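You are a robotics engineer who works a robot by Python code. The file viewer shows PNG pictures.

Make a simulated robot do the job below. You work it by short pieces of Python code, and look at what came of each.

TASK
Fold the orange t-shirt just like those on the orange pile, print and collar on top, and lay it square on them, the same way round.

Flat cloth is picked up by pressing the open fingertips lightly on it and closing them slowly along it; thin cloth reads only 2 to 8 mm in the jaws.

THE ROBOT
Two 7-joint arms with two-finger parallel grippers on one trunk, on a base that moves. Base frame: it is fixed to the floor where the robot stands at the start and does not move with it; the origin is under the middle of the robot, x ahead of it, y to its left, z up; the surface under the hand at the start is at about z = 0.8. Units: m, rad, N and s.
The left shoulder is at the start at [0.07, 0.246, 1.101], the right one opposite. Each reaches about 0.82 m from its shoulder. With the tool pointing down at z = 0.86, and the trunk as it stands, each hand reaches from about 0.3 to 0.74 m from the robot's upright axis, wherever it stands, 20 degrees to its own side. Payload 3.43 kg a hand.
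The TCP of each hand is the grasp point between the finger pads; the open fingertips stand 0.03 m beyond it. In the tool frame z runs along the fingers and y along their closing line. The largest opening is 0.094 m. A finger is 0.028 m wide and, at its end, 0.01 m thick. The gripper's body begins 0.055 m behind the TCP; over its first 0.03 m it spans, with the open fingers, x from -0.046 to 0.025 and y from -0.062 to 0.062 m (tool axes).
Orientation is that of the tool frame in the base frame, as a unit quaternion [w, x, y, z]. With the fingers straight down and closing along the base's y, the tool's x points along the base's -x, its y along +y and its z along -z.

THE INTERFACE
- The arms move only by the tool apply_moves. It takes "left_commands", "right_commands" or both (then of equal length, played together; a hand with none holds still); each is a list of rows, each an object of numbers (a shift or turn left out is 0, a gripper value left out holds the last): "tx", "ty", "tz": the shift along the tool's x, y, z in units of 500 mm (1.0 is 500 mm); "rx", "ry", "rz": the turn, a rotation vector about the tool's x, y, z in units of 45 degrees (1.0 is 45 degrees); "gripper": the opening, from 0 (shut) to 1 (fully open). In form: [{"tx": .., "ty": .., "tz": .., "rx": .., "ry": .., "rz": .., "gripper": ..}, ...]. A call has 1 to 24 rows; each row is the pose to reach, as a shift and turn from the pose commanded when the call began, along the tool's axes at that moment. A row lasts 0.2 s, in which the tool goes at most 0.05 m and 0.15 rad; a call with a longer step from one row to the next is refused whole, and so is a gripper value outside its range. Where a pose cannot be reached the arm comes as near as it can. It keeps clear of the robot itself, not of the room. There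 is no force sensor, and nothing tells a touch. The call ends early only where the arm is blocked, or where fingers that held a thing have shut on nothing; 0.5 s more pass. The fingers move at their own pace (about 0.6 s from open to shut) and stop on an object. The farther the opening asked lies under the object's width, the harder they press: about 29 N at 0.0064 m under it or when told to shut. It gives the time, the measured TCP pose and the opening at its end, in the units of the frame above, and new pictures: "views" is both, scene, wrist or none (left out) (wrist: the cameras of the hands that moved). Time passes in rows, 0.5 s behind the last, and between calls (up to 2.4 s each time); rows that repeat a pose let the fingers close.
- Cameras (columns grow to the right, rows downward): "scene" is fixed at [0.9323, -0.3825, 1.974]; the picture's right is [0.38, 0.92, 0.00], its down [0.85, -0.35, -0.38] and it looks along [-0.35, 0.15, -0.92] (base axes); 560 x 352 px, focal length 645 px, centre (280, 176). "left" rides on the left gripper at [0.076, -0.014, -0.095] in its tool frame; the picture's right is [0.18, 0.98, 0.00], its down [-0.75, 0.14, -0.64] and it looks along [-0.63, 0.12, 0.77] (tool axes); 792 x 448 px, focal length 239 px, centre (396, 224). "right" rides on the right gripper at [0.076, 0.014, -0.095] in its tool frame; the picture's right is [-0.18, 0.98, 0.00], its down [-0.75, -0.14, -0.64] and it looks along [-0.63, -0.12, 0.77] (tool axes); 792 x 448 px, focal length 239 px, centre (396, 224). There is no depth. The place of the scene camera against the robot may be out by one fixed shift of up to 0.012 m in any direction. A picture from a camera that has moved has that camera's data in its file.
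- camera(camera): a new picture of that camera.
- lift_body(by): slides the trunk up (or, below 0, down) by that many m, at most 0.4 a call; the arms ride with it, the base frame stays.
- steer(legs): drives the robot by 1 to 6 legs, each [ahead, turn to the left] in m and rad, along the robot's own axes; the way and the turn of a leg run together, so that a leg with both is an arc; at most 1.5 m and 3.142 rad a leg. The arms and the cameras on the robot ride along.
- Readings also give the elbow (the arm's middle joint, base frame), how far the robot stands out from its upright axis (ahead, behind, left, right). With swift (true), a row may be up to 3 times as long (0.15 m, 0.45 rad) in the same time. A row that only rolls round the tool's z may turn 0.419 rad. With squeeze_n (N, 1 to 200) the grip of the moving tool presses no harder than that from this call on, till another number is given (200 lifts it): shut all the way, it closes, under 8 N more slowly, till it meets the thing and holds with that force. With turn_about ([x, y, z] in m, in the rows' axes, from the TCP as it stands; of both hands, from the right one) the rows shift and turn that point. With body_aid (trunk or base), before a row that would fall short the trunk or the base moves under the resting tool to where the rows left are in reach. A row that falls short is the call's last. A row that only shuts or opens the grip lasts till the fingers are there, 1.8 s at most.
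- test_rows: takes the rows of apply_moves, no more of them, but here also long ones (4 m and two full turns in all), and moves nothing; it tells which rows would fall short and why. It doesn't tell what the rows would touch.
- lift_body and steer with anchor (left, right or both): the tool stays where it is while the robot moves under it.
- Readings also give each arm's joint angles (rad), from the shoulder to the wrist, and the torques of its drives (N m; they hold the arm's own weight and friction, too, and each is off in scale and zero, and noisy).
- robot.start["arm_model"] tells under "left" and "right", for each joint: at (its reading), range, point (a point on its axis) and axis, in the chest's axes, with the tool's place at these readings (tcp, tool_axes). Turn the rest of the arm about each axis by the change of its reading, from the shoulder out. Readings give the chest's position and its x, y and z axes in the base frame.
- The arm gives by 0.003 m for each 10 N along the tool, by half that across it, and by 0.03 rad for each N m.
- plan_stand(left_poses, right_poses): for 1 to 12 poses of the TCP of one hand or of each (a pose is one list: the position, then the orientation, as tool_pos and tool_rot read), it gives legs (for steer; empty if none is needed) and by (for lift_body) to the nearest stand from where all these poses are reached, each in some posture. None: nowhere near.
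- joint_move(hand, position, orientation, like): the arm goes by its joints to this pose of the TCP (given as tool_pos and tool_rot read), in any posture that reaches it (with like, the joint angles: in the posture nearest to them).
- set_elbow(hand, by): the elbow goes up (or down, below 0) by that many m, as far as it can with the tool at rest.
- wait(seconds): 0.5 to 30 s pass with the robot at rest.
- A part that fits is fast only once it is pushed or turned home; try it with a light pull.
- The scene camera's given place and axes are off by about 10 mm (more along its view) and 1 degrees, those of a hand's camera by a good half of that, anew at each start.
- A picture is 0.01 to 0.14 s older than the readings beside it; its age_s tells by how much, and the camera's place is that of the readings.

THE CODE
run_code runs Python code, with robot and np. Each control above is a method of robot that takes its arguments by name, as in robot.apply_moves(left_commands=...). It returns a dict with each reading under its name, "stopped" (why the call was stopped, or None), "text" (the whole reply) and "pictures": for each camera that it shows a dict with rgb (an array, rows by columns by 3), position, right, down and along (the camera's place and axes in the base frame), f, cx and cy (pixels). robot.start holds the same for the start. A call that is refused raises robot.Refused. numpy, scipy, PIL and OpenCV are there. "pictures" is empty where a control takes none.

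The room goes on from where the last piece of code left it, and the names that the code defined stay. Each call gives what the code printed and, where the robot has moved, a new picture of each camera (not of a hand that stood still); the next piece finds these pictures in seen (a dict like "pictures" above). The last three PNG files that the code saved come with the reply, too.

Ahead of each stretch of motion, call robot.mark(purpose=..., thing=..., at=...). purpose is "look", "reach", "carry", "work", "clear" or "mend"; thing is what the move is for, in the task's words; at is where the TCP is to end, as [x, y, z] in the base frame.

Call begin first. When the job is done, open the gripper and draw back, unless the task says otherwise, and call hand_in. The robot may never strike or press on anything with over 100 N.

Request:
begin()

```text
The code runs in /workdir/runs/start0.
time: 0.0
left_tool_pos: [0.4185, -0.0696, 1.1294]
left_tool_rot: [0.0, 0.0, 1.0, 0.0]
left_gripper_width: 0.0941
left_joint angles: [2.314, 0.075, 1.358, 1.388, 1.695, 1.936, -2.534]
left_joint torques: [13.14, 5.06, 5.57, -5.28, 0.06, -0.14, 0.02]
left_elbow: [0.288, 0.239, 1.293]
right_tool_pos: [0.3346, -0.4822, 1.074]
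right_tool_rot: [0.0, 0.0, 1.0, 0.0]
right_gripper_width: 0.0941
right_joint angles: [2.77, -0.262, -1.002, 1.995, 0.894, -1.419, -0.74]
right_joint torques: [9.16, -3.48, -3.43, -6.29, -0.06, 0.07, 0.03]
right_elbow: [0.189, -0.195, 1.361]
trunk travel left (down, up): [-0.681, 0.159]
robot x, y, heading: [0.002, -0.0004, 0.001]
stands out: [0.48, 0.27, 0.31, 0.54]
chest position: [0.0002, -0.0001, 1.1006]
chest axes: [[1.0, 0.0, -0.0002], [0.0, 1.0, 0.0001], [0.0002, -0.0001, 1.0]]
at 0 s; pictures: scene, right, left
```

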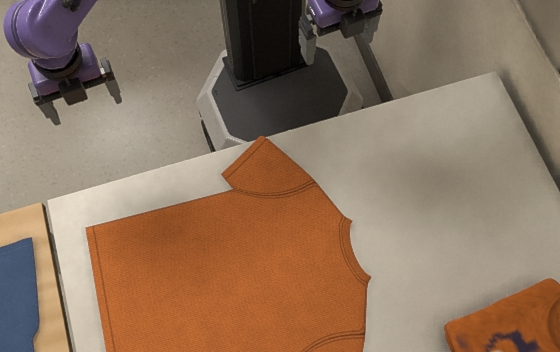

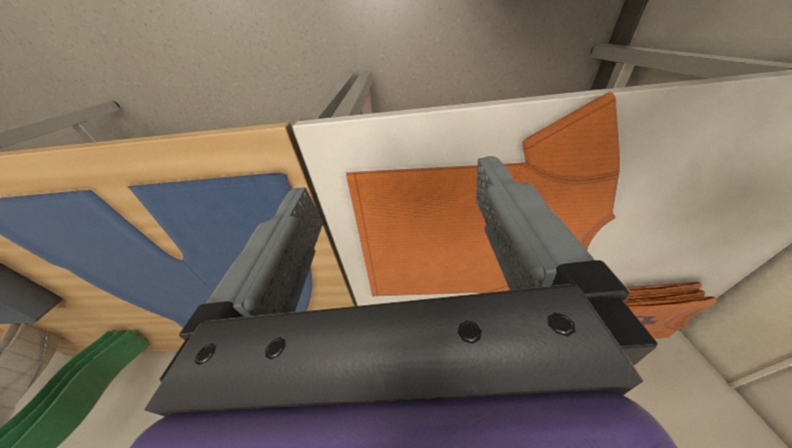

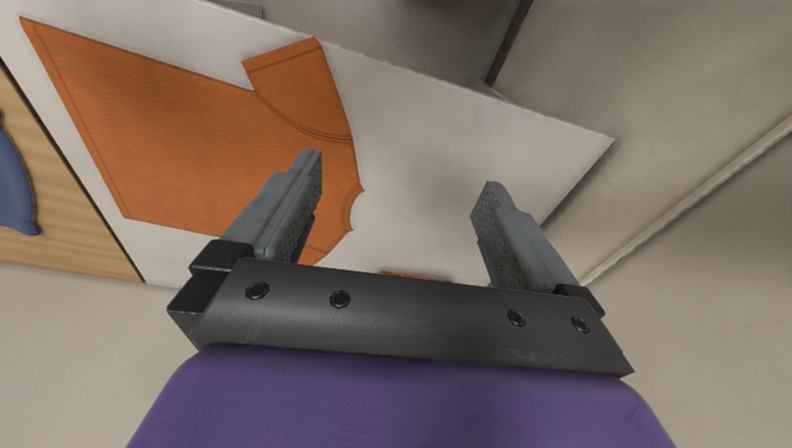

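```python
from PIL import Image
import cv2
print(robot.start.keys())
for k,v in robot.start.items():
    if k not in('pictures',): print(k, v)
P=robot.start['pictures']
for k,p in P.items():
    print(k,{a:(b if a!='rgb' else b.shape) for a,b in p.items()})
    im=Image.fromarray(p['rgb']); im=im.resize((im.width*2,im.height*2),Image.LANCZOS); im.save(f'{k}0.png')
```

```text
dict_keys(['stopped', 'text', 'time', 'left_tool_pos', 'left_tool_rot', 'left_gripper_width', 'left_joint angles', 'left_joint torques', 'left_elbow', 'right_tool_pos', 'right_tool_rot', 'right_gripper_width', 'right_joint angles', 'right_joint torques', 'right_elbow', 'trunk travel left (down, up)', 'robot x, y, heading', 'stands out', 'chest position', 'chest axes', 'pictures', 'arm_model'])
stopped None
text time: 0.0
left_tool_pos: [0.4185, -0.0696, 1.1294]
left_tool_rot: [0.0, 0.0, 1.0, 0.0]
left_gripper_width: 0.0941
left_joint angles: [2.314, 0.075, 1.358, 1.388, 1.695, 1.936, -2.534]
left_joint torques: [13.14, 5.06, 5.57, -5.28, 0.06, -0.14, 0.02]
left_elbow: [0.288, 0.239, 1.293]
right_tool_pos: [0.3346, -0.4822, 1.074]
right_tool_rot: [0.0, 0.0, 1.0, 0.0]
right_gripper_width: 0.0941
right_joint angles: [2.77, -0.262, -1.002, 1.995, 0.894, -1.419, -0.74]
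right_joint torques: [9.16, -3.48, -3.43, -6.29, -0.06, 0.07, 0.03]
right_elbow: [0.189, -0.195, 1.361]
trunk travel left (down, up): [-0.681, 0.159]
robot x, y, heading: [0.002, -0.0004, 0.001]
stands out: [0.48, 0.27, 0.31, 0.54]
chest position: [0.0002, -0.0001, 1.1006]
chest axes: [[1.0, 0.0, -0.0002], [0.0, 1.0, 0.0001], [0.0002, -0.0001, 1.0]]
time 0.0
left_tool_pos [0.4185, -0.0696, 1.1294]
left_tool_rot [0.0, 0.0, 1.0, 0.0]
left_gripper_width 0.0941
left_joint angles [2.314, 0.075, 1.358, 1.388, 1.695, 1.936, -2.534]
left_joint torques [13.14, 5.06, 5.57, -5.28, 0.06, -0.14, 0.02]
left_elbow [0.288, 0.239, 1.293]
right_tool_pos [0.3346, -0.4822, 1.074]
right_tool_rot [0.0, 0.0, 1.0, 0.0]
right_gripper_width 0.0941
right_joint angles [2.77, -0.262, -1.002, 1.995, 0.894, -1.419, -0.74]
right_joint torques [9.16, -3.48, -3.43, -6.29, -0.06, 0.07, 0.03]
right_elbow [0.189, -0.195, 1.361]
trunk travel left (down, up) [-0.681, 0.159]
robot x, y, heading [0.002, -0.0004, 0.001]
stands out [0.48, 0.27, 0.31, 0.54]
chest position [0.0002, -0.0001, 1.1006]
chest axes [[1.0, 0.0, -0.0002], [0.0, 1.0, 0.0001], [0.0002, -0.0001, 1.0]]
arm_model {'left': {'at': [2.31448, 0.0754, 1.35752, 1.38789, 1.69454, 1.93609, -2.53404], 'range': [[-1.15192, 2.96706], [-0.40143, 2.56563], [-2.56563, 2.56563], [0.03491, 2.51327], [-2.86234, 2.86234], [-2.86234, 2.86234], [-3.00197, 3.00197]], 'point': [[0.0698, 0.1772, 0.0001], [0.0698, 0.2464, 0.0001], [0.1335, 0.2529, 0.0587], [0.2881, 0.2393, 0.1924], [0.3435, 0.1457, 0.2147], [0.4181, -0.0692, 0.219], [0.4181, -0.0692, 0.164]], 'axis': [[0.0, -1.0, 0.0001], [-0.6771, 0.0001, 0.7359], [-0.7338, -0.0754, -0.6752], [0.65, 0.211, -0.73], [-0.3277, 0.9446, -0.0188], [0.4947, 0.7111, 0.4997], [-0.0004, 0.001, 1.0]], 'slides': [False, False, False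, False, False, False, False], 'tcp': [0.4181, -0.0693, 0.029], 'tool_axes': [[-1.0, 0.0007, -0.0004], [0.0007, 1.0, -0.001], [0.0004, -0.001, -1.0]]}, 'right': {'at': [2.76914, -0.2618, -1.00199, 1.99474, 0.89361, -1.41895, -0.73985], 'range': [[-1.15192, 2.96706], [-0.40143, 2.56563], [-2.56563, 2.56563], [0.03491, 2.51327], [-2.86234, 2.86234], [-2.86234, 2.86234], [-3.00197, 3.00197]], 'point': [[0.0698, -0.177, 0.0001], [0.0698, -0.2462, 0.0001], [0.1003, -0.2237, 0.0783], [0.1887, -0.1953, 0.2608], [0.2466, -0.2891, 0.2464], [0.3341, -0.482, 0.1637], [0.3342, -0.482, 0.1087]], 'axis': [[0.0, -1.0, 0.0001], [0.9315, 0.0, -0.3637], [0.3513, 0.2589, 0.8998], [0.7342, 0.5202, -0.4363], [0.3851, -0.8483, -0.3635], [-0.5831, -0.6399, -0.5006], [0.0006, 0.0001, -1.0]], 'slides': [False, False, False, False, False, False, False], 'tcp': [0.3343, -0.482, -0.0263], 'tool_axes': [[-1.0, -0.0006, -0.0006], [-0.0006, 1.0, 0.0001], [0.0006, 0.0001, -1.0]]}}
scene {'position': array([ 0.9323, -0.3825,  1.974 ]), 'right': array([0.3834, 0.9236, 0.    ]), 'down': array([ 0.8531, -0.3542, -0.3832]), 'along': array([-0.3539,  0.1469, -0.9237]), 'f': 645.0, 'cx': 280.0, 'cy': 176.0, 'age_s': 0.03, 'rgb': (352, 560, 3)}
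right {'position': array([ 0.258 , -0.4687,  1.1693]), 'right': array([ 0.1828,  0.9831, -0.0014]), 'down': array([ 0.754 , -0.1393,  0.642 ]), 'along': array([ 0.6309, -0.1183, -0.7668]), 'f': 239.3, 'cx': 396.0, 'cy': 224.0, 'age_s': 0.052, 'rgb': (448, 792, 3)}
left {'position': array([ 0.3429, -0.0835,  1.2246]), 'right': array([-0.184,  0.983, -0.002]), 'down': array([0.754 , 0.1425, 0.6412]), 'along': array([ 0.6305,  0.1164, -0.7674]), 'f': 239.3, 'cx': 396.0, 'cy': 224.0, 'age_s': 0.036, 'rgb': (448, 792, 3)}
at 0 s; pictures: scene0.png, right0.png, left0.png
```

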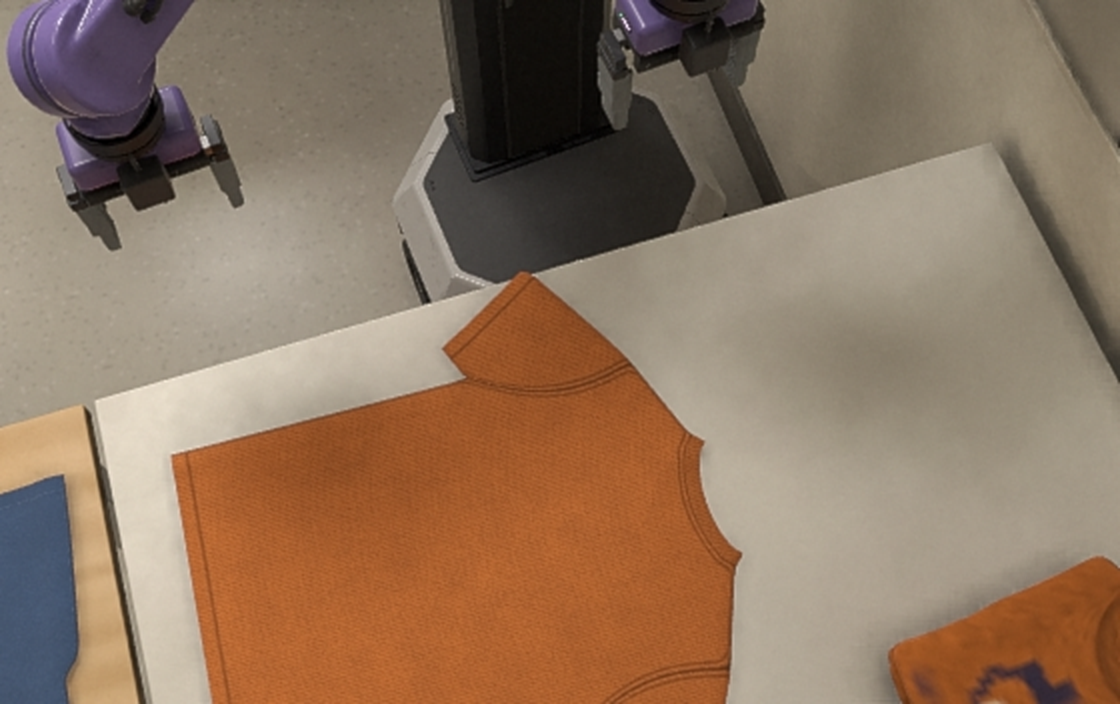

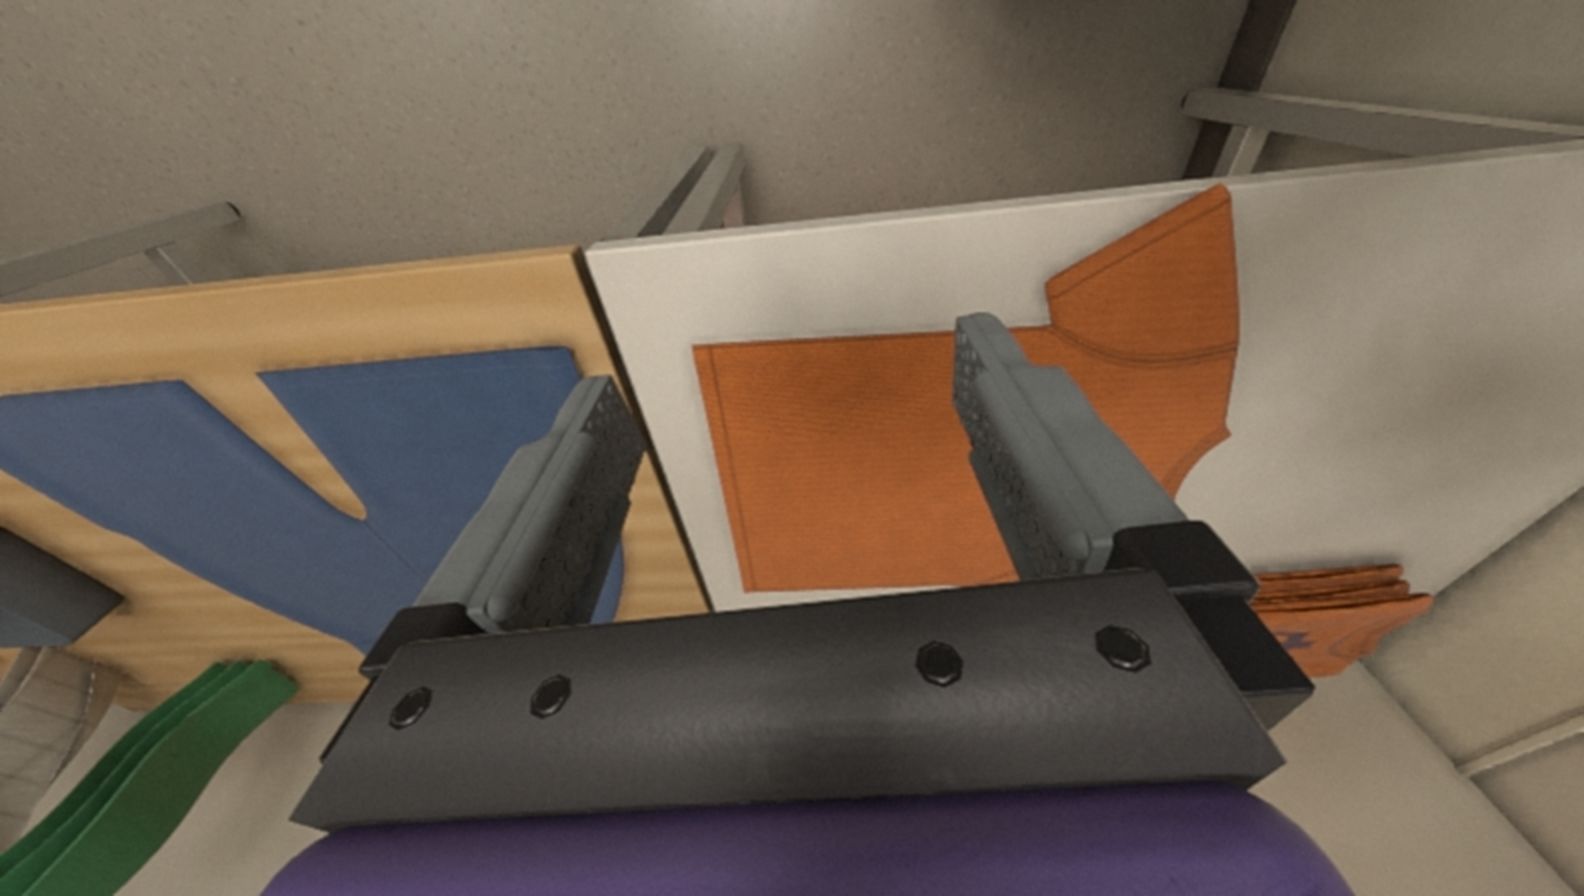

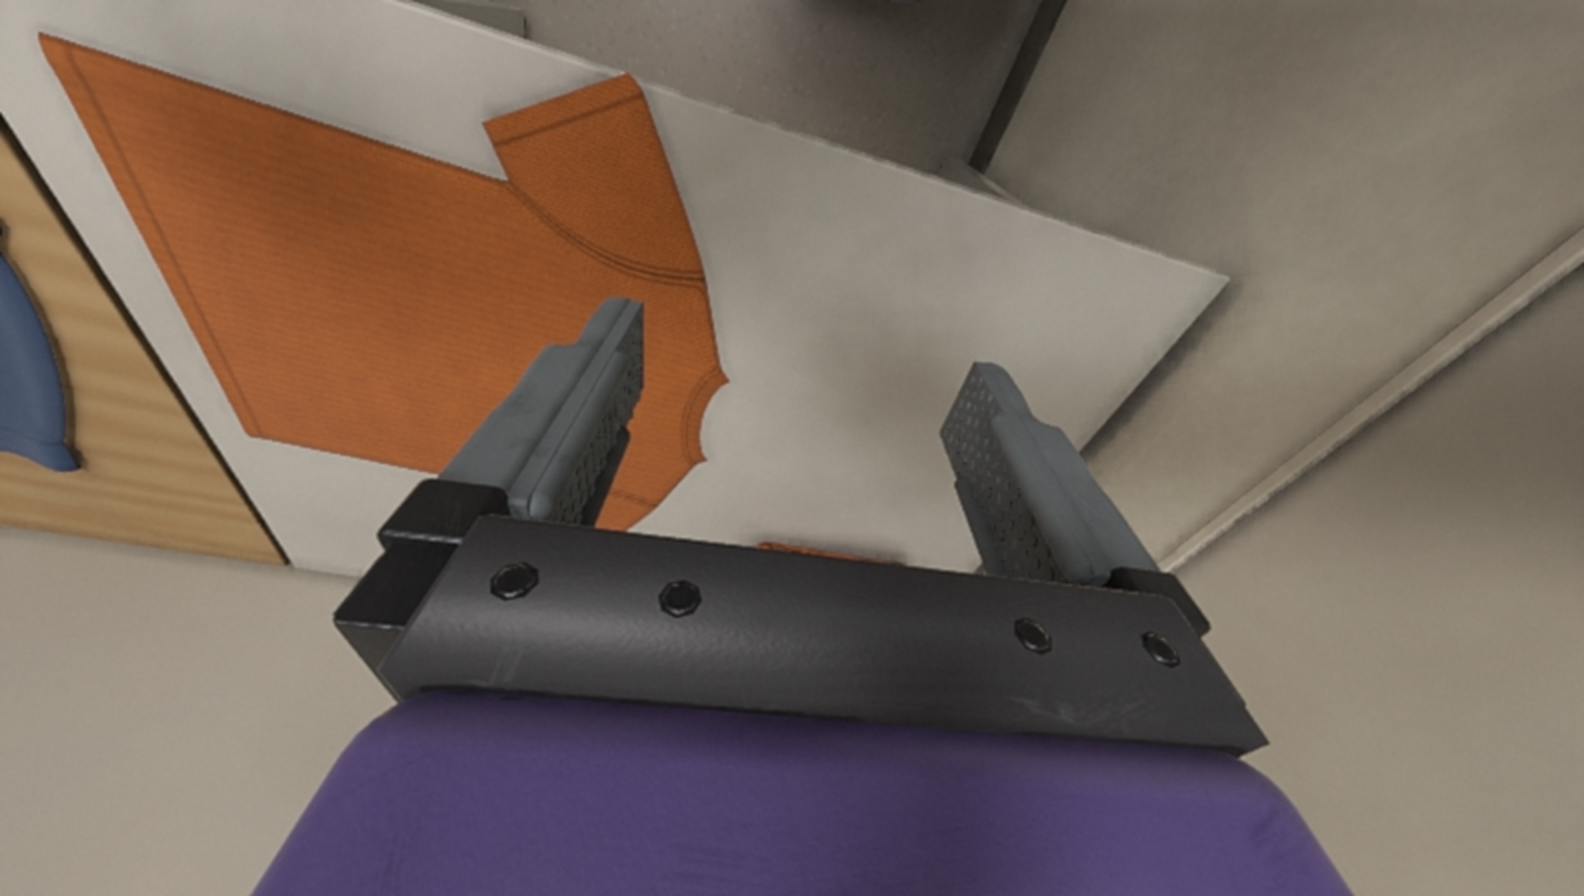

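```python
def ray(p,u,v):
    d=p['along']+p['right']*(u-p['cx'])/p['f']+p['down']*(v-p['cy'])/p['f']
    return np.array(p['position'],float),d/np.linalg.norm(d)
def onz(p,u,v,z):
    o,d=ray(p,u,v); return o+d*(z-o[2])/d[2]
def proj(p,X):
    X=np.asarray(X,float)-p['position']
    zz=X@p['along']
    return np.stack([p['cx']+p['f']*(X@p['right'])/zz,p['cy']+p['f']*(X@p['down'])/zz],-1)
def tri(obs):
    A=np.zeros((3,3));b=np.zeros(3)
    for p,u,v in obs:
        o,d=ray(p,u,v);M=np.eye(3)-np.outer(d,d);A+=M;b+=M@o
    X=np.linalg.solve(A,b)
    return X,[np.round(proj(p,X)-[u,v],1) for p,u,v in obs]
S,R,L=P['scene'],P['right'],P['left']
pts={'hemN':[(S,172/2,455/2),(R,693/2,346/2),(L,39/2,33/2)],
'hemF':[(R,745/2,591/2),(L,248/2,435/2)],
'slvLow':[(S,443/2,348/2),(R,1045/2,285/2),(L,483/2,123/2)],
'pit':[(S,466/2,378/2),(R,1050/2,325/2),(L,507/2,180/2)],
'neckN':[(S,704/2,441/2),(R,1231/2,434/2),(L,730/2,381/2)],
'neckF':[(S,742/2,554/2),(L,707/2,461/2)],
'tabL':[(S,993/2,143/2),(L,1229/2,278/2)],
'tabR':[(S,96/2,401/2),(R,586/2,252/2)],
'slvTop':[(S,526/2,271/2),(R,1224/2,184/2),(L,632/2,72/2)]}
for k,o in pts.items():
    X,r=tri(o);print(k,X.round(3),r,[onz(p,u,v,.8)[:2].round(3) for p,u,v in o])
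def topview(p,z,x0=0.2,x1=1.3,y0=-0.8,y1=0.6,s=800,grid=True):
    # up = +x, left = +y
    H=int((x1-x0)*s);W=int((y1-y0)*s)
    xs=x1-(np.arange(H)+.5)/s; ys=y1-(np.arange(W)+.5)/s
    X=np.stack([np.repeat(xs[:,None],W,1),np.repeat(ys[None],H,0),np.full((H,W),z)],-1)
    uv=proj(p,X).astype(np.float32)
    bad=((X-p['position'])@p['along'])<=0
    uv[bad]=-10
    im=cv2.remap(p['rgb'],uv[...,0]-.5,uv[...,1]-.5,cv2.INTER_CUBIC)
    if grid:
        for x in np.arange(np.ceil(x0*10)/10,x1,.1):
            r=int((x1-x)*s);im[max(r,0):r+1,::4]=(0,255,255);cv2.putText(im,f'{x:.1f}',(2,r-2),0,.45,(0,255,255),1)
        for y in np.arange(np.ceil(y0*10)/10,y1,.1):
            c=int((y1-y)*s);im[::4,max(c,0):c+1]=(0,255,255);cv2.putText(im,f'{y:.1f}',(c+2,12),0,.45,(0,255,255),1)
    return im
for k,p in P.items(): Image.fromarray(topview(p,.8)).save(f'top_{k}.png')
```

```text
hemN [ 0.434 -0.584  0.798] [array([-3.4, -0.9]), array([ 2.2, -1.6]), array([4.1, 4.7])] [array([ 0.439, -0.578]), array([ 0.435, -0.588]), array([ 0.429, -0.583])]
hemF [ 0.79  -0.631  0.801] [array([ 0.2, -1.1]), array([-1. ,  1.1])] [array([ 0.797, -0.633]), array([ 0.787, -0.629])]
slvLow [ 0.432 -0.301  0.799] [array([-0.6, -0.9]), array([-0.3, -1.9]), array([0.9, 3.7])] [array([ 0.434, -0.301]), array([ 0.434, -0.301]), array([ 0.427, -0.301])]
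pit [ 0.469 -0.291  0.797] [array([-0.7, -1.1]), array([-0.6, -1.7]), array([1.1, 3.5])] [array([ 0.473, -0.291]), array([ 0.47 , -0.291]), array([ 0.463, -0.291])]
neckN [ 0.619 -0.101  0.799] [array([ 1.1, -0.9]), array([-0.9, -1.5]), array([-1.1,  1.3])] [array([ 0.621, -0.104]), array([ 0.622, -0.099]), array([ 0.615, -0.099])]
neckF [ 0.733 -0.116  0.796] [array([ 0.6, -0.1]), array([-0.5, -0.2])] [array([ 0.734, -0.118]), array([ 0.73 , -0.114])]
tabL [0.429 0.33  0.79 ] [array([ 1.4, -2.2]), array([-3.9,  0.2])] [array([0.437, 0.318]), array([0.426, 0.327])]
tabR [ 0.349 -0.64   0.79 ] [array([-3.7, -0.2]), array([4.9, 0.2])] [array([ 0.357, -0.631]), array([ 0.345, -0.643])]
slvTop [ 0.382 -0.192  0.797] [array([-0.2, -2. ]), array([-2.1, -1.4]), array([0.7, 4.7])] [array([ 0.387, -0.194]), array([ 0.383, -0.19 ]), array([ 0.376, -0.192])]
at 0 s; pictures: top_scene.png, top_right.png, top_left.png
```

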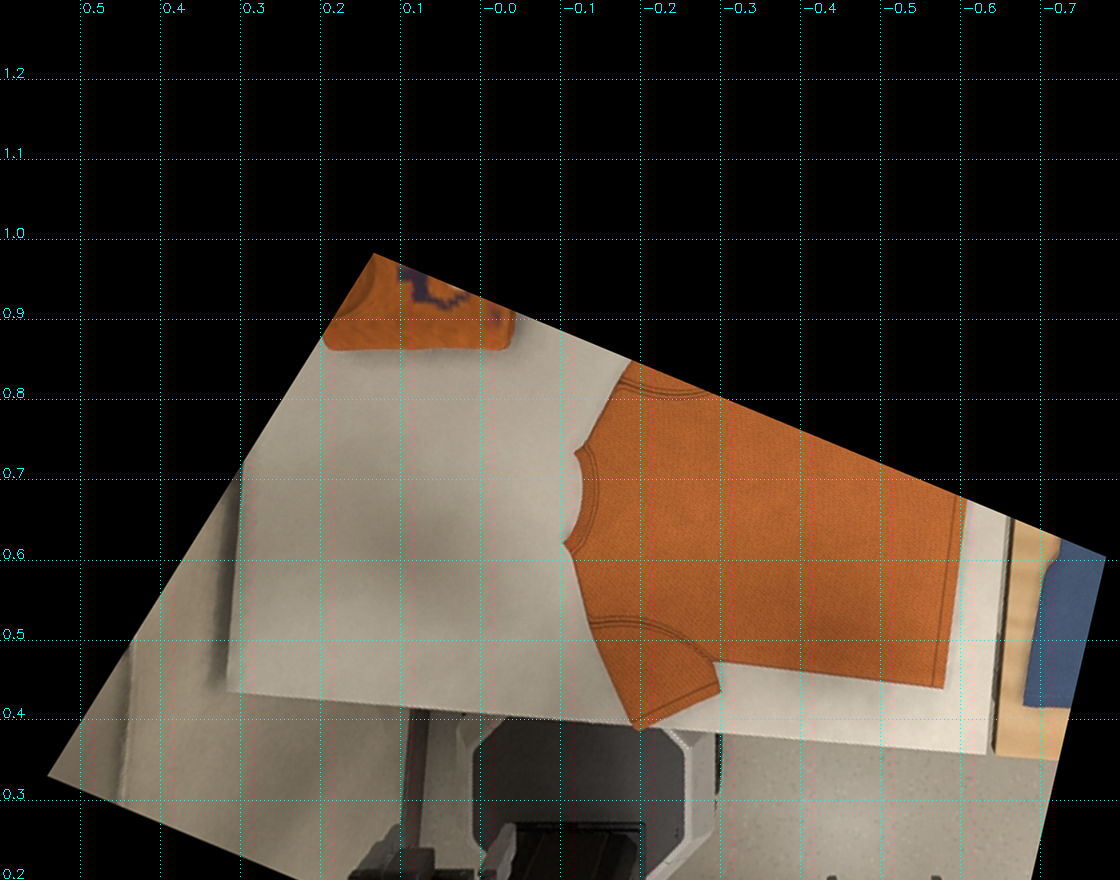

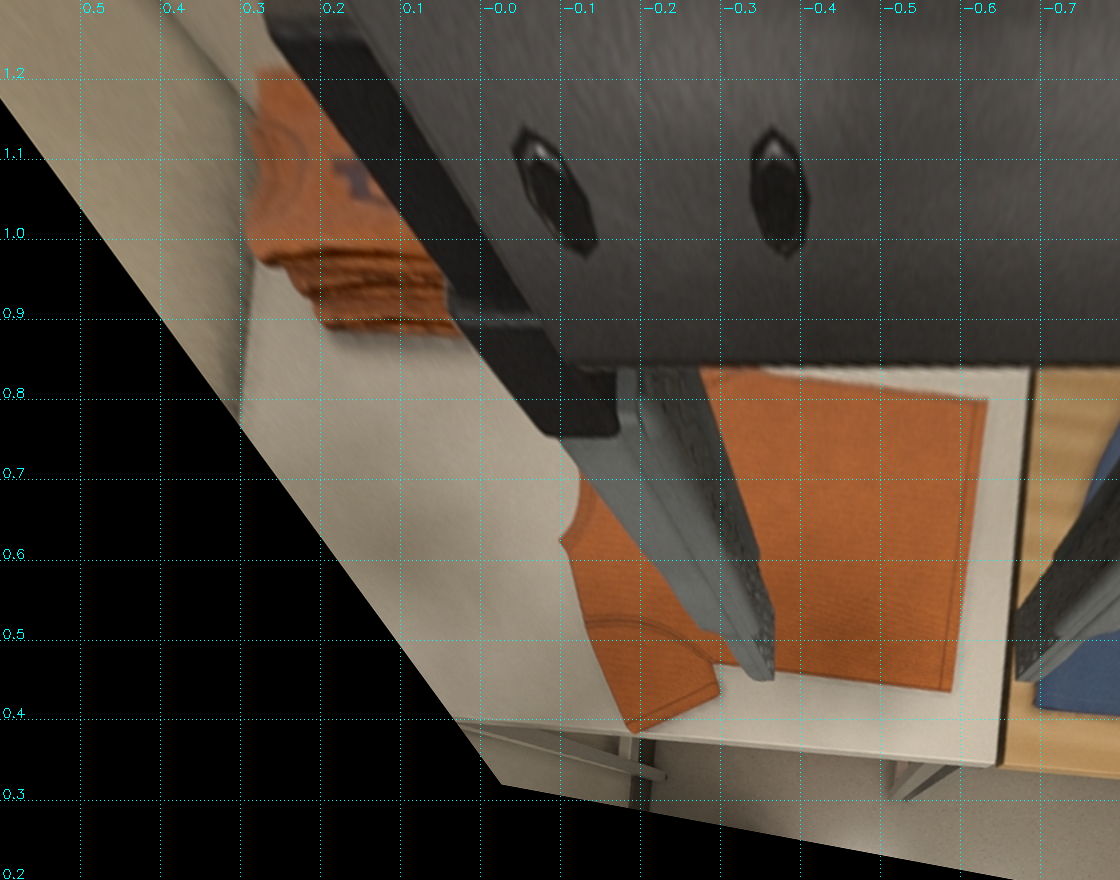

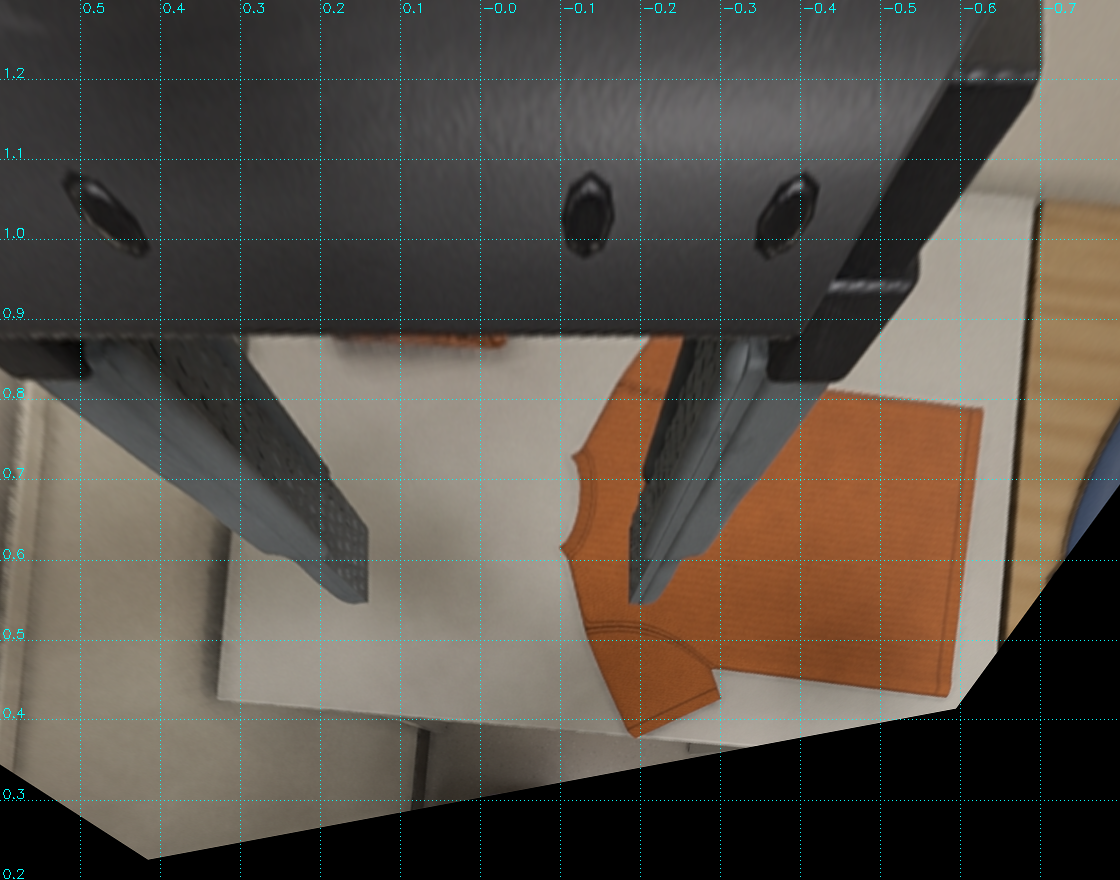

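```python
for z in (0.15,0.2,0.25,0.3,0.35):
    print(z,[onz(S,u/2,v/2,z)[:2].round(3) for u,v in [(473,179),(615,133),(447,115),(462,267),(682,226),(695,185),(424,195),(393,203),(727,203),(450,290)]])
# legs / floor
print('floor pts R',[onz(R,u/2,v/2,0.02)[:2].round(3) for u,v in [(730,146),(705,150),(1185,100),(235,208),(1265,0),(1200,175)]])
print('floor pts L',[onz(L,u/2,v/2,0.02)[:2].round(3) for u,v in [(524,20),(1050,0),(980,165),(945,160)]])
print('floor pts S',[onz(S,u/2,v/2,0.02)[:2].round(3) for u,v in [(715,75),(770,200)]])
def crop(p,box,k,name):
    im=Image.fromarray(p['rgb']).crop(box);im=im.resize((im.width*k,im.height*k),Image.BICUBIC);im.save(name)
crop(S,(420,260,560,352),8,'a.png');crop(R,(610,260,740,350),9,'b.png');crop(S,(170,0,420,170),5,'c.png')
```

```text
0.15 [array([-0.101, -0.106]), array([-0.092,  0.141]), array([-0.231, -0.102]), array([ 0.041, -0.179]), array([0.107, 0.171]), array([0.047, 0.221]), array([-0.104, -0.19 ]), array([-0.109, -0.241]), array([0.097, 0.255]), array([ 0.071, -0.211])]
0.2 [array([-0.073, -0.114]), array([-0.064,  0.127]), array([-0.199, -0.11 ]), array([ 0.065, -0.185]), array([0.13 , 0.156]), array([0.071, 0.205]), array([-0.075, -0.195]), array([-0.08 , -0.245]), array([0.12 , 0.238]), array([ 0.094, -0.216])]
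0.25 [array([-0.044, -0.121]), array([-0.036,  0.112]), array([-0.167, -0.118]), array([ 0.089, -0.19 ]), array([0.152, 0.14 ]), array([0.096, 0.188]), array([-0.047, -0.2  ]), array([-0.052, -0.249]), array([0.143, 0.22 ]), array([ 0.118, -0.22 ])]
0.3 [array([-0.016, -0.129]), array([-0.008,  0.098]), array([-0.135, -0.125]), array([ 0.114, -0.196]), array([0.175, 0.125]), array([0.12 , 0.172]), array([-0.018, -0.206]), array([-0.023, -0.253]), array([0.166, 0.203]), array([ 0.142, -0.225])]
0.35 [array([ 0.012, -0.137]), array([0.02 , 0.084]), array([-0.103, -0.133]), array([ 0.138, -0.202]), array([0.198, 0.11 ]), array([0.144, 0.155]), array([ 0.01 , -0.211]), array([ 0.005, -0.256]), array([0.188, 0.185]), array([ 0.165, -0.23 ])]
floor pts R [array([ 0.387, -0.623]), array([ 0.384, -0.676]), array([0.475, 0.267]), array([ 0.3 , -1.73]), array([0.347, 0.357]), array([0.619, 0.341])]
floor pts L [array([ 0.396, -0.588]), array([0.189, 0.368]), array([0.461, 0.356]), array([0.466, 0.277])]
floor pts S [array([-0.208,  0.393]), array([0.06 , 0.371])]
at 0 s; pictures: a.png, b.png, c.png
```

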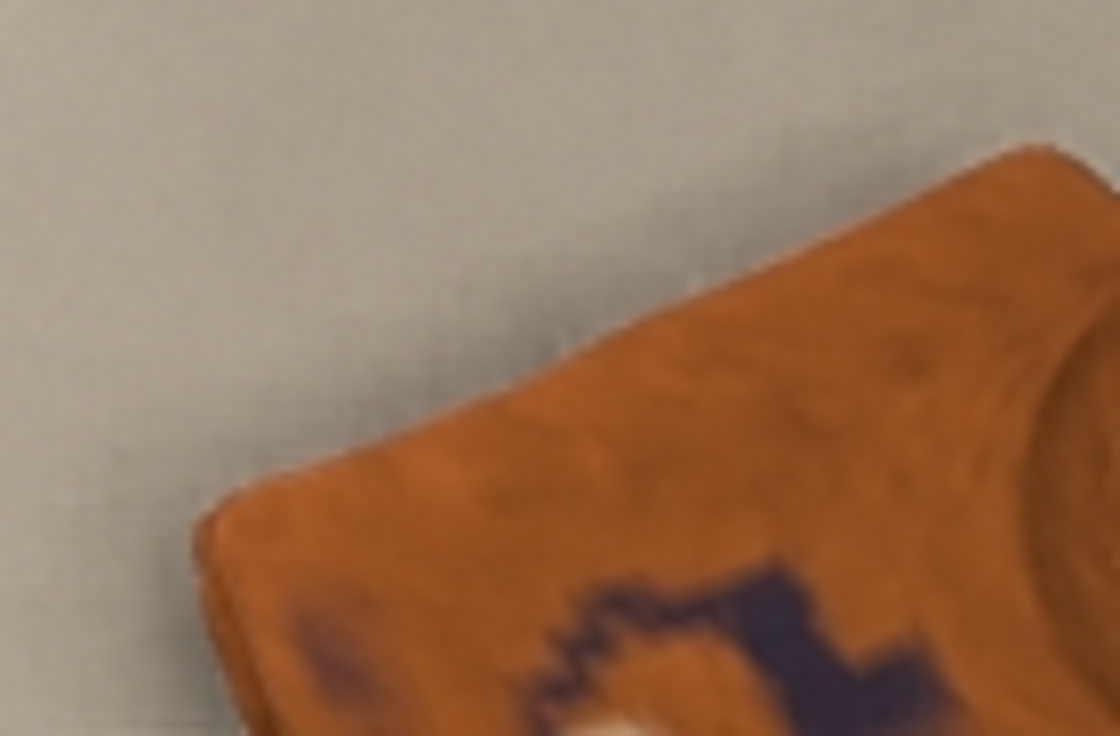

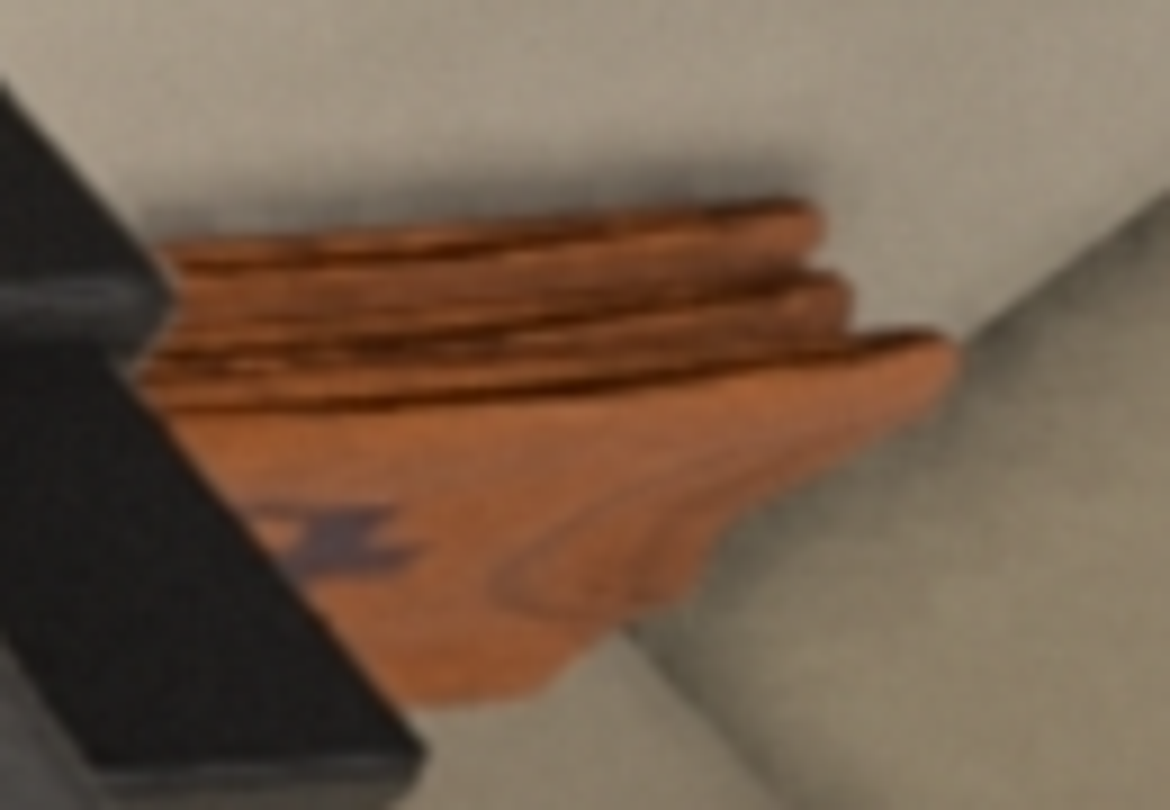

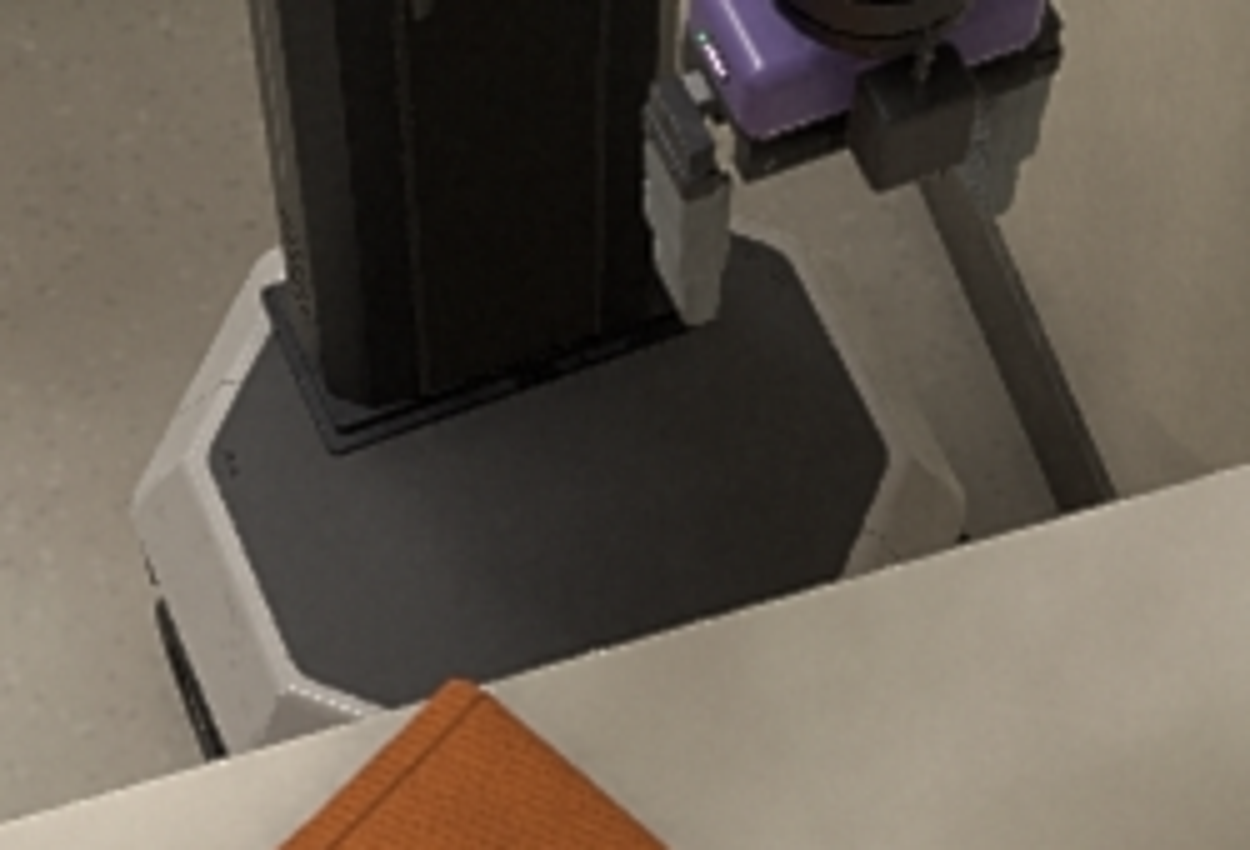

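```python
from scipy.spatial.transform import Rotation as Rot, Slerp
from scipy.optimize import least_squares
AM=robot.start['arm_model']
def q2R(q): return Rot.from_quat([q[1],q[2],q[3],q[0]]).as_matrix()
def R2q(R):
    q=Rot.from_matrix(R).as_quat(); return [float(q[3]),float(q[0]),float(q[1]),float(q[2])]
def rv(a): return Rot.from_rotvec(a).as_matrix()
def Rz(a): return rv([0,0,a])
RD=q2R([0,0,1,0])
def fk(h,q):
    m=AM[h];Rm=np.eye(3);t=np.zeros(3);pts=[];axs=[]
    for i in range(7):
        p=np.array(m['point'][i]);a=np.array(m['axis'][i]);a=a/np.linalg.norm(a)
        pts.append(Rm@p+t);axs.append(Rm@a)
        Ri=rv(a*(q[i]-m['at'][i]))
        t=t+Rm@(p-Ri@p);Rm=Rm@Ri
    return Rm@np.array(m['tcp'])+t,Rm@np.array(m['tool_axes']).T,np.array(pts),np.array(axs)
def ik(h,p,Rt,base,zc,q0,w=0.002):
    Rb=Rz(base[2]);pc=Rb.T@(np.array(p)-[base[0],base[1],zc]);Rc=Rb.T@Rt
    lo,hi=np.array(AM[h]['range']).T
    def f(q):
        a,b,_,_=fk(h,q)
        return np.r_[a-pc,0.2*Rot.from_matrix(b@Rc.T).as_rotvec(),w*(q-q0)]
    s=least_squares(f,np.clip(q0,lo+.03,hi-.03),bounds=(lo+.02,hi-.02),max_nfev=60)
    pts=fk(h,s.x)[2]@Rb.T+[base[0],base[1],zc]
    return s.x,np.linalg.norm(s.fun[:6]),pts
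def arcs(b,legs):
    x,y,t=b;out=[]
    for d,a in legs:
        if abs(a)<1e-6: x+=d*np.cos(t);y+=d*np.sin(t)
        else: r=d/a;x+=r*(np.sin(t+a)-np.sin(t));y-=r*(np.cos(t+a)-np.cos(t));t+=a
        out.append(np.round([x,y,t],3))
    return out
O=np.array([0.612,-0.607,0.]);ANG=-np.radians(7.3)
U=np.array([-np.sin(ANG),np.cos(ANG),0]);V=np.array([np.cos(ANG),np.sin(ANG),0]);Z=np.array([0,0,1.])
def W(u,v,z): return O+U*u+V*v+Z*z
def Rp(pitch,yaw=0):  # pitch>0: fingers point away from robot (+V)
    return rv(-U*np.radians(pitch))@Rz(ANG+np.radians(yaw))@RD
print(Rp(30)[:,2])
print(arcs([0.002,0,0],[[0.14,-0.95],[0.12,0],[0.16,0.60]]))
B=[0.31,-0.24,-0.35]
for zc in (1.10,1.18):
  for h,seq in (('left',[(0.372,0.26,-25),(0.372,0.1,5),(0.372,-0.06,35)]),('right',[(0.03,0.17,-35),(0.03,0.1,0),(0.03,0.03,35)])):
    q=np.array(AM[h]['at'])
    for i,(u,v,pt) in enumerate(seq):
        Rt=Rp(pt);p=W(u,v,0.797+(0.1 if i==1 else 0))-0.03*Rt[:,2]
        q,e,pts=ik(h,p,Rt,B,zc,q);print(zc,h,u,v,pt,q.round(2),round(e,4),pts[3].round(2),pts[5].round(2))
```

```text
[ 0.49594722 -0.0635323  -0.8660254 ]
[array([ 0.122, -0.062, -0.95 ]), array([ 0.192, -0.159, -0.95 ]), array([ 0.317, -0.255, -0.35 ])]
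1.1 left 0.372 0.26 -25 [ 1.62  0.36  1.1   0.92  1.57  1.82 -2.98] 0.0238 [ 0.75 -0.06  1.1 ] [ 0.98 -0.28  1.  ]
1.1 left 0.372 0.1 5 [ 1.9   0.85  1.28  2.14  1.13  1.69 -2.17] 0.0001 [0.72 0.08 1.16] [ 0.74 -0.25  1.12]
1.1 left 0.372 -0.06 35 [ 1.64  0.17  0.97  2.49  0.12  2.22 -1.26] 0.0298 [ 0.74 -0.11  1.1 ] [ 0.47 -0.25  0.96]
1.1 right 0.03 0.17 -35 [ 1.48 -0.21 -0.49  0.2   1.32 -2.38  0.79] 0.0113 [ 0.57 -0.55  1.05] [ 0.9  -0.61  0.98]
1.1 right 0.03 0.1 0 [ 1.59 -0.14 -0.33  0.05  1.45 -2.66  1.01] 0.1409 [ 0.57 -0.57  1.08] [ 0.9  -0.63  1.1 ]
1.1 right 0.03 0.03 35 [ 1.35 -0.02 -0.44  0.05  1.31 -2.04  0.35] 0.2765 [ 0.55 -0.6   1.01] [ 0.86 -0.7   0.95]
1.18 left 0.372 0.26 -25 [ 1.46  0.3   1.11  0.79  1.57  1.69 -2.98] 0.0269 [ 0.74 -0.07  1.14] [ 0.98 -0.28  1.01]
1.18 left 0.372 0.1 5 [ 1.71  0.83  1.24  2.12  0.97  1.57 -2.08] 0.0001 [0.73 0.08 1.2 ] [ 0.74 -0.25  1.12]
1.18 left 0.372 -0.06 35 [ 1.48  0.24  0.76  2.44 -0.18  2.09 -1.18] 0.0001 [ 0.74 -0.08  1.13] [ 0.47 -0.21  0.98]
1.18 right 0.03 0.17 -35 [ 1.35 -0.21 -0.54  0.2   1.19 -2.11  0.62] 0.0257 [ 0.56 -0.55  1.09] [ 0.88 -0.61  0.99]
1.18 right 0.03 0.1 0 [ 1.44 -0.14 -0.43  0.05  1.28 -2.34  0.77] 0.136 [ 0.57 -0.57  1.12] [ 0.89 -0.63  1.08]
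1.18 right 0.03 0.03 35 [ 1.16  0.03 -0.42  0.05  1.26 -1.71  0.03] 0.2571 [ 0.52 -0.6   1.04] [ 0.81 -0.72  0.92]
at 0 s; pictures: none, as the robot has not moved
```

```python
def nrm(a): a=np.asarray(a,float); return a/np.linalg.norm(a)
def rod(a,t):
    K=np.array([[0,-a[2],a[1]],[a[2],0,-a[0]],[-a[1],a[0],0]]);return np.eye(3)+np.sin(t)*K+(1-np.cos(t))*K@K
def sp1(k,p,q):
    p=p-k*(k@p);q=q-k*(k@q);return np.arctan2(k@np.cross(p,q),p@q)
def dav(a1,a2,a3,Rm):
    p=a3;q=Rm@a3;c=a1@a2
    al=(c*(a2@p)-a1@q)/(c*c-1);be=(c*(a1@q)-a2@p)/(c*c-1);n=np.cross(a1,a2)
    g2=(1-al*al-be*be-2*al*be*c)/(n@n)
    if g2<0: return []
    out=[]
    for s in(1,-1):
        zz=al*a1+be*a2+s*np.sqrt(g2)*n
        t2=sp1(a2,p,zz);t1=sp1(a1,zz,q)
        R3=(rod(a1,t1)@rod(a2,t2)).T@Rm;e=nrm(np.cross(a3,[.3,.5,.8]))
        out.append((t1,t2,sp1(a3,e,R3@e)))
    return out
def wrap(q,lo,hi):
    m=(lo+hi)/2;return (q-m+np.pi)%(2*np.pi)-np.pi+m
def allik(h,p,Rt,base,zc,nphi=36,marg=0.03):
    m=AM[h];Pp=np.array(m['point']);A=np.array([nrm(a) for a in m['axis']]);at=np.array(m['at']);lo,hi=np.array(m['range']).T
    Rb=Rz(base[2]);pc=Rb.T@(np.array(p)-[base[0],base[1],zc]);Rc=Rb.T@Rt
    R0=np.array(m['tool_axes']).T;Rall=Rc@R0.T
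    w=pc+Rall@(Pp[5]-np.array(m['tcp']));s=Pp[1];d=np.linalg.norm(w-s)
    q4s=np.linspace(lo[3],hi[3],200)
    key=h+'_d'
    if key not in AM: AM[key]=np.array([np.linalg.norm(Pp[3]+rod(A[3],t-at[3])@(Pp[5]-Pp[3])-s) for t in q4s])
    ds=AM[key];i0=ds.argmax()
    if d>ds[i0] or d<ds[-1]: return [],d
    q4=np.interp(d,ds[i0:][::-1],q4s[i0:][::-1]);R4=rod(A[3],q4-at[3])
    w0=nrm(Pp[3]+R4@(Pp[5]-Pp[3])-s);n=nrm(w-s);e0=Pp[3]-s;e0=nrm(e0-w0*(w0@e0))
    up=nrm(Z-n*(n@Z));sol=[]
    for ph in np.arange(nphi)*2*np.pi/nphi-np.pi:
        e=rod(n,ph*(-1 if h=='left' else 1))@up
        Rs=np.c_[n,e,np.cross(n,e)]@np.c_[w0,e0,np.cross(w0,e0)].T
        for a in dav(A[0],A[1],A[2],Rs):
            for b in dav(A[4],A[5],A[6],(Rs@R4).T@Rall):
                q=wrap(np.r_[a,q4-at[3],b]+at,lo,hi)
                if np.all(q>lo+marg*(np.arange(7)!=3)-1e-6) and np.all(q<hi-marg*(np.arange(7)!=3)+1e-6):
                    sol.append((np.degrees(ph),q,Rb@(s+Rs@(Pp[3]-s))+[base[0],base[1],zc]))
    return sol,d
def rep(h,p,Rt,base,zc,tag=''):
    sol,d=allik(h,p,Rt,base,zc)
    s=f'{tag} {h} d={d:.3f} '
    for br in(1,-1):
        x=[a for a in sol if np.sign(a[1][5])==br and -45<a[0]<135]
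        if x: s+=f'| q6{"+" if br>0 else "-"} phi {[int(round(a[0])) for a in x][0]}..{[int(round(a[0])) for a in x][-1]} n={len(x)} q5 {x[0][1][4]:.1f}..{x[-1][1][4]:.1f} q7 {x[0][1][6]:.1f}..{x[-1][1][6]:.1f} '
    print(s)
rep('left',robot.start['left_tool_pos'],RD,[0,0,0],1.1)
for zc in (1.10,1.18):
  for h,seq in (('left',[(0.372,0.26,-20),(0.372,0.26,0),(0.372,0.1,5),(0.372,-0.06,35)]),('right',[(0.03,0.17,-30),(0.03,0.1,0),(0.03,0.03,35)])):
    for i,(u,v,pt) in enumerate(seq):
        Rt=Rp(pt);p=W(u,v,0.797+(0.1 if v==.1 else 0))-0.03*Rt[:,2]
        rep(h,p,Rt,B,zc,f'{zc} {u} {v} {pt}')
print(AM['left_d'].max(),AM['left_d'][-1])
```

```text
left d=0.519 | q6+ phi 0..100 n=11 q5 2.7..0.5 q7 -2.9..-2.9 | q6- phi -10..100 n=12 q5 0.7..-0.3 q7 1.1..2.6 
1.1 0.372 0.26 -20 left d=0.595 | q6+ phi 0..130 n=3 q5 2.8..0.1 q7 2.9..2.8 | q6- phi -40..130 n=18 q5 1.3..-1.1 q7 0.6..1.7 
1.1 0.372 0.26 0 left d=0.522 | q6+ phi 10..110 n=11 q5 2.7..0.5 q7 -2.9..-2.9 | q6- phi -20..130 n=16 q5 0.7..-1.4 q7 0.3..1.7 
1.1 0.372 0.1 5 left d=0.354 | q6+ phi 10..120 n=14 q5 2.6..0.1 q7 -2.5..-2.9 | q6- phi -10..120 n=16 q5 0.4..-0.8 q7 0.5..2.5 
1.1 0.372 -0.06 35 left d=0.220 
1.1 0.03 0.17 -30 right d=0.624 | q6+ phi -20..130 n=16 q5 2.7..-0.3 q7 2.3..2.0 | q6- phi -40..130 n=18 q5 1.4..-1.1 q7 0.6..1.3 
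1.1 0.03 0.1 0 right d=0.435 | q6+ phi 40..120 n=6 q5 2.0..0.2 q7 -3.0..2.7 | q6- phi -20..120 n=16 q5 0.7..-0.9 q7 -0.2..1.7 
1.1 0.03 0.03 35 right d=0.269 | q6+ phi -10..110 n=13 q5 -0.5..0.1 q7 0.1..-2.7 | q6- phi 30..110 n=9 q5 -2.7..-2.2 q7 2.5..1.3 
1.18 0.372 0.26 -20 left d=0.613 | q6+ phi 0..130 n=3 q5 2.8..0.2 q7 2.9..2.9 | q6- phi -40..130 n=18 q5 1.3..-1.4 q7 0.6..1.3 
1.18 0.372 0.26 0 left d=0.541 | q6+ phi 10..120 n=12 q5 2.7..0.4 q7 -2.9..-2.9 | q6- phi -20..130 n=16 q5 0.7..-1.6 q7 0.3..1.5 
1.18 0.372 0.1 5 left d=0.359 | q6+ phi 10..130 n=14 q5 2.5..-0.2 q7 -2.3..-2.9 | q6- phi -10..130 n=16 q5 0.5..-1.2 q7 0.4..2.3 
1.18 0.372 -0.06 35 left d=0.273 | q6+ phi 40..130 n=10 q5 0.5..-0.9 q7 -0.4..-2.0 | q6- phi 40..130 n=7 q5 -1.8..-2.2 q7 -2.7..2.9 
1.18 0.03 0.17 -30 right d=0.643 
1.18 0.03 0.1 0 right d=0.439 | q6+ phi 30..130 n=9 q5 2.1..-0.1 q7 -2.9..2.7 | q6- phi -10..130 n=15 q5 0.5..-1.2 q7 -0.1..1.6 
1.18 0.03 0.03 35 right d=0.314 | q6+ phi -10..130 n=14 q5 -0.4..-0.1 q7 -0.1..-2.9 | q6- phi 40..130 n=9 q5 -2.8..-2.5 q7 2.5..1.0 
0.6268304767339669 0.2529950914722606
at 0 s; pictures: none, as the robot has not moved
```

```python
robot.mark(purpose='reach',thing='orange t-shirt',at=[0.91,-0.27,0.83])
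r=robot.steer(legs=[[0.14,-0.93],[0.105,0]])
print(r['text'])
```

```text
time: 4.2
left_tool_pos: [0.3846, -0.5162, 1.1299]
left_tool_rot: [0.0, 0.441, 0.897, 0.0]
left_gripper_width: 0.0941
left_joint angles: [2.314, 0.073, 1.358, 1.386, 1.695, 1.937, -2.534]
left_joint torques: [13.14, 4.93, 5.2, -5.37, -0.02, -0.19, 0.07]
left_elbow: [0.55, -0.226, 1.293]
right_tool_pos: [0.0066, -0.7014, 1.0746]
right_tool_rot: [0.001, 0.441, 0.897, 0.0]
right_gripper_width: 0.0941
right_joint angles: [2.77, -0.26, -1.002, 1.993, 0.892, -1.419, -0.738]
right_joint torques: [9.5, -3.72, -3.41, -6.08, -0.01, 0.15, 0.01]
right_elbow: [0.145, -0.412, 1.362]
trunk travel left (down, up): [-0.681, 0.159]
robot x, y, heading: [0.1819, -0.1432, -0.914]
stands out: [0.48, 0.27, 0.31, 0.54]
chest position: [0.1845, -0.1421, 1.1007]
chest axes: [[0.6102, -0.7922, 0.0009], [0.7922, 0.6102, 0.0], [-0.0006, 0.0007, 1.0]]
at 4 s; pictures: scene, right, left
```

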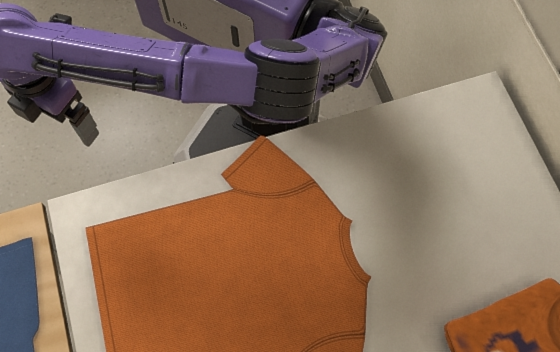

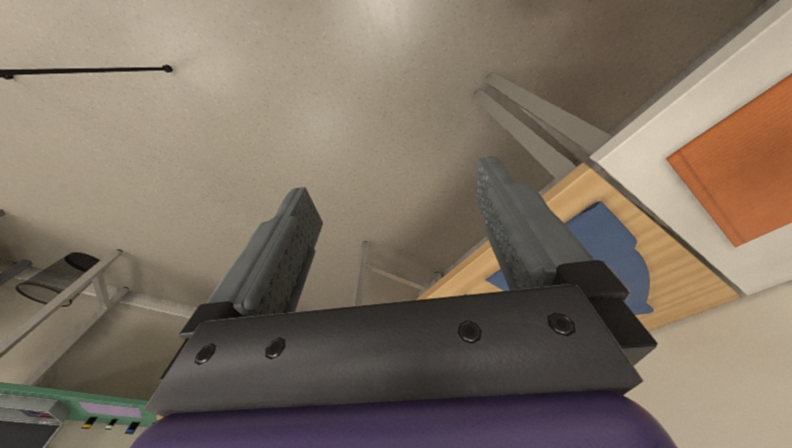

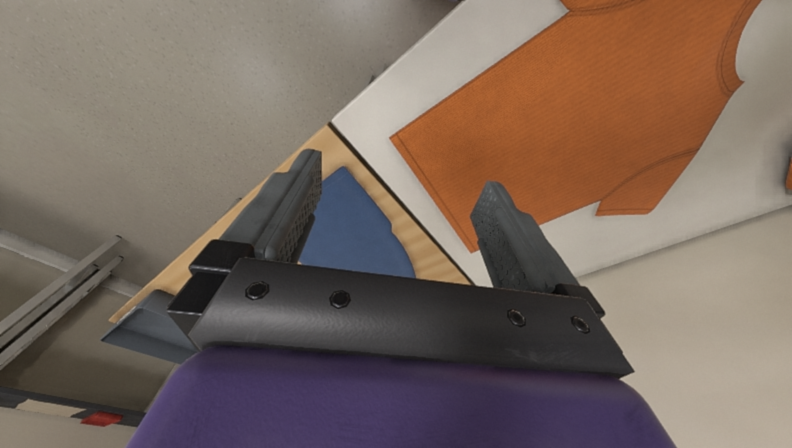

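```python
LOG=[('start',P),('s1',dict(seen))]
S1,R1,L1=seen['scene'],seen['right'],seen['left']
b=r['robot x, y, heading']
for z in (0.8,0.85,0.9,0.95,1.0,1.05):
    print(z,[(Rz(-b[2])@(onz(S1,u,v,z)-[b[0],b[1],0]))[:2].round(3) for u,v in [(236,51),(170,31),(246,48)]])
print('leg',tri([(R1,477,91),(R,705/2,150/2)]),tri([(R1,489,75),(R,735/2,146/2)]))
crop(S1,(120,0,400,170),4,'a.png')
Image.fromarray(topview(L1,.796)).save('b.png')
```

```text
0.8 [array([ 0.02, -0.02]), array([ 0.048, -0.171]), array([ 0.003, -0.005])]
0.85 [array([ 0.047, -0.   ]), array([ 0.074, -0.145]), array([0.031, 0.014])]
0.9 [array([0.074, 0.02 ]), array([ 0.099, -0.118]), array([0.058, 0.033])]
0.95 [array([0.101, 0.04 ]), array([ 0.125, -0.092]), array([0.086, 0.053])]
1.0 [array([0.127, 0.06 ]), array([ 0.15 , -0.066]), array([0.113, 0.072])]
1.05 [array([0.154, 0.08 ]), array([ 0.176, -0.039]), array([0.141, 0.091])]
leg (array([ 0.3847626 , -0.67657681,  0.00904616]), [array([-0. ,  0.4]), array([ 0.3, -0.3])]) (array([ 0.38613159, -0.60933877,  0.02552573]), [array([-0.1,  1.1]), array([ 0.7, -0.8])])
at 4 s; pictures: a.png, b.png
```

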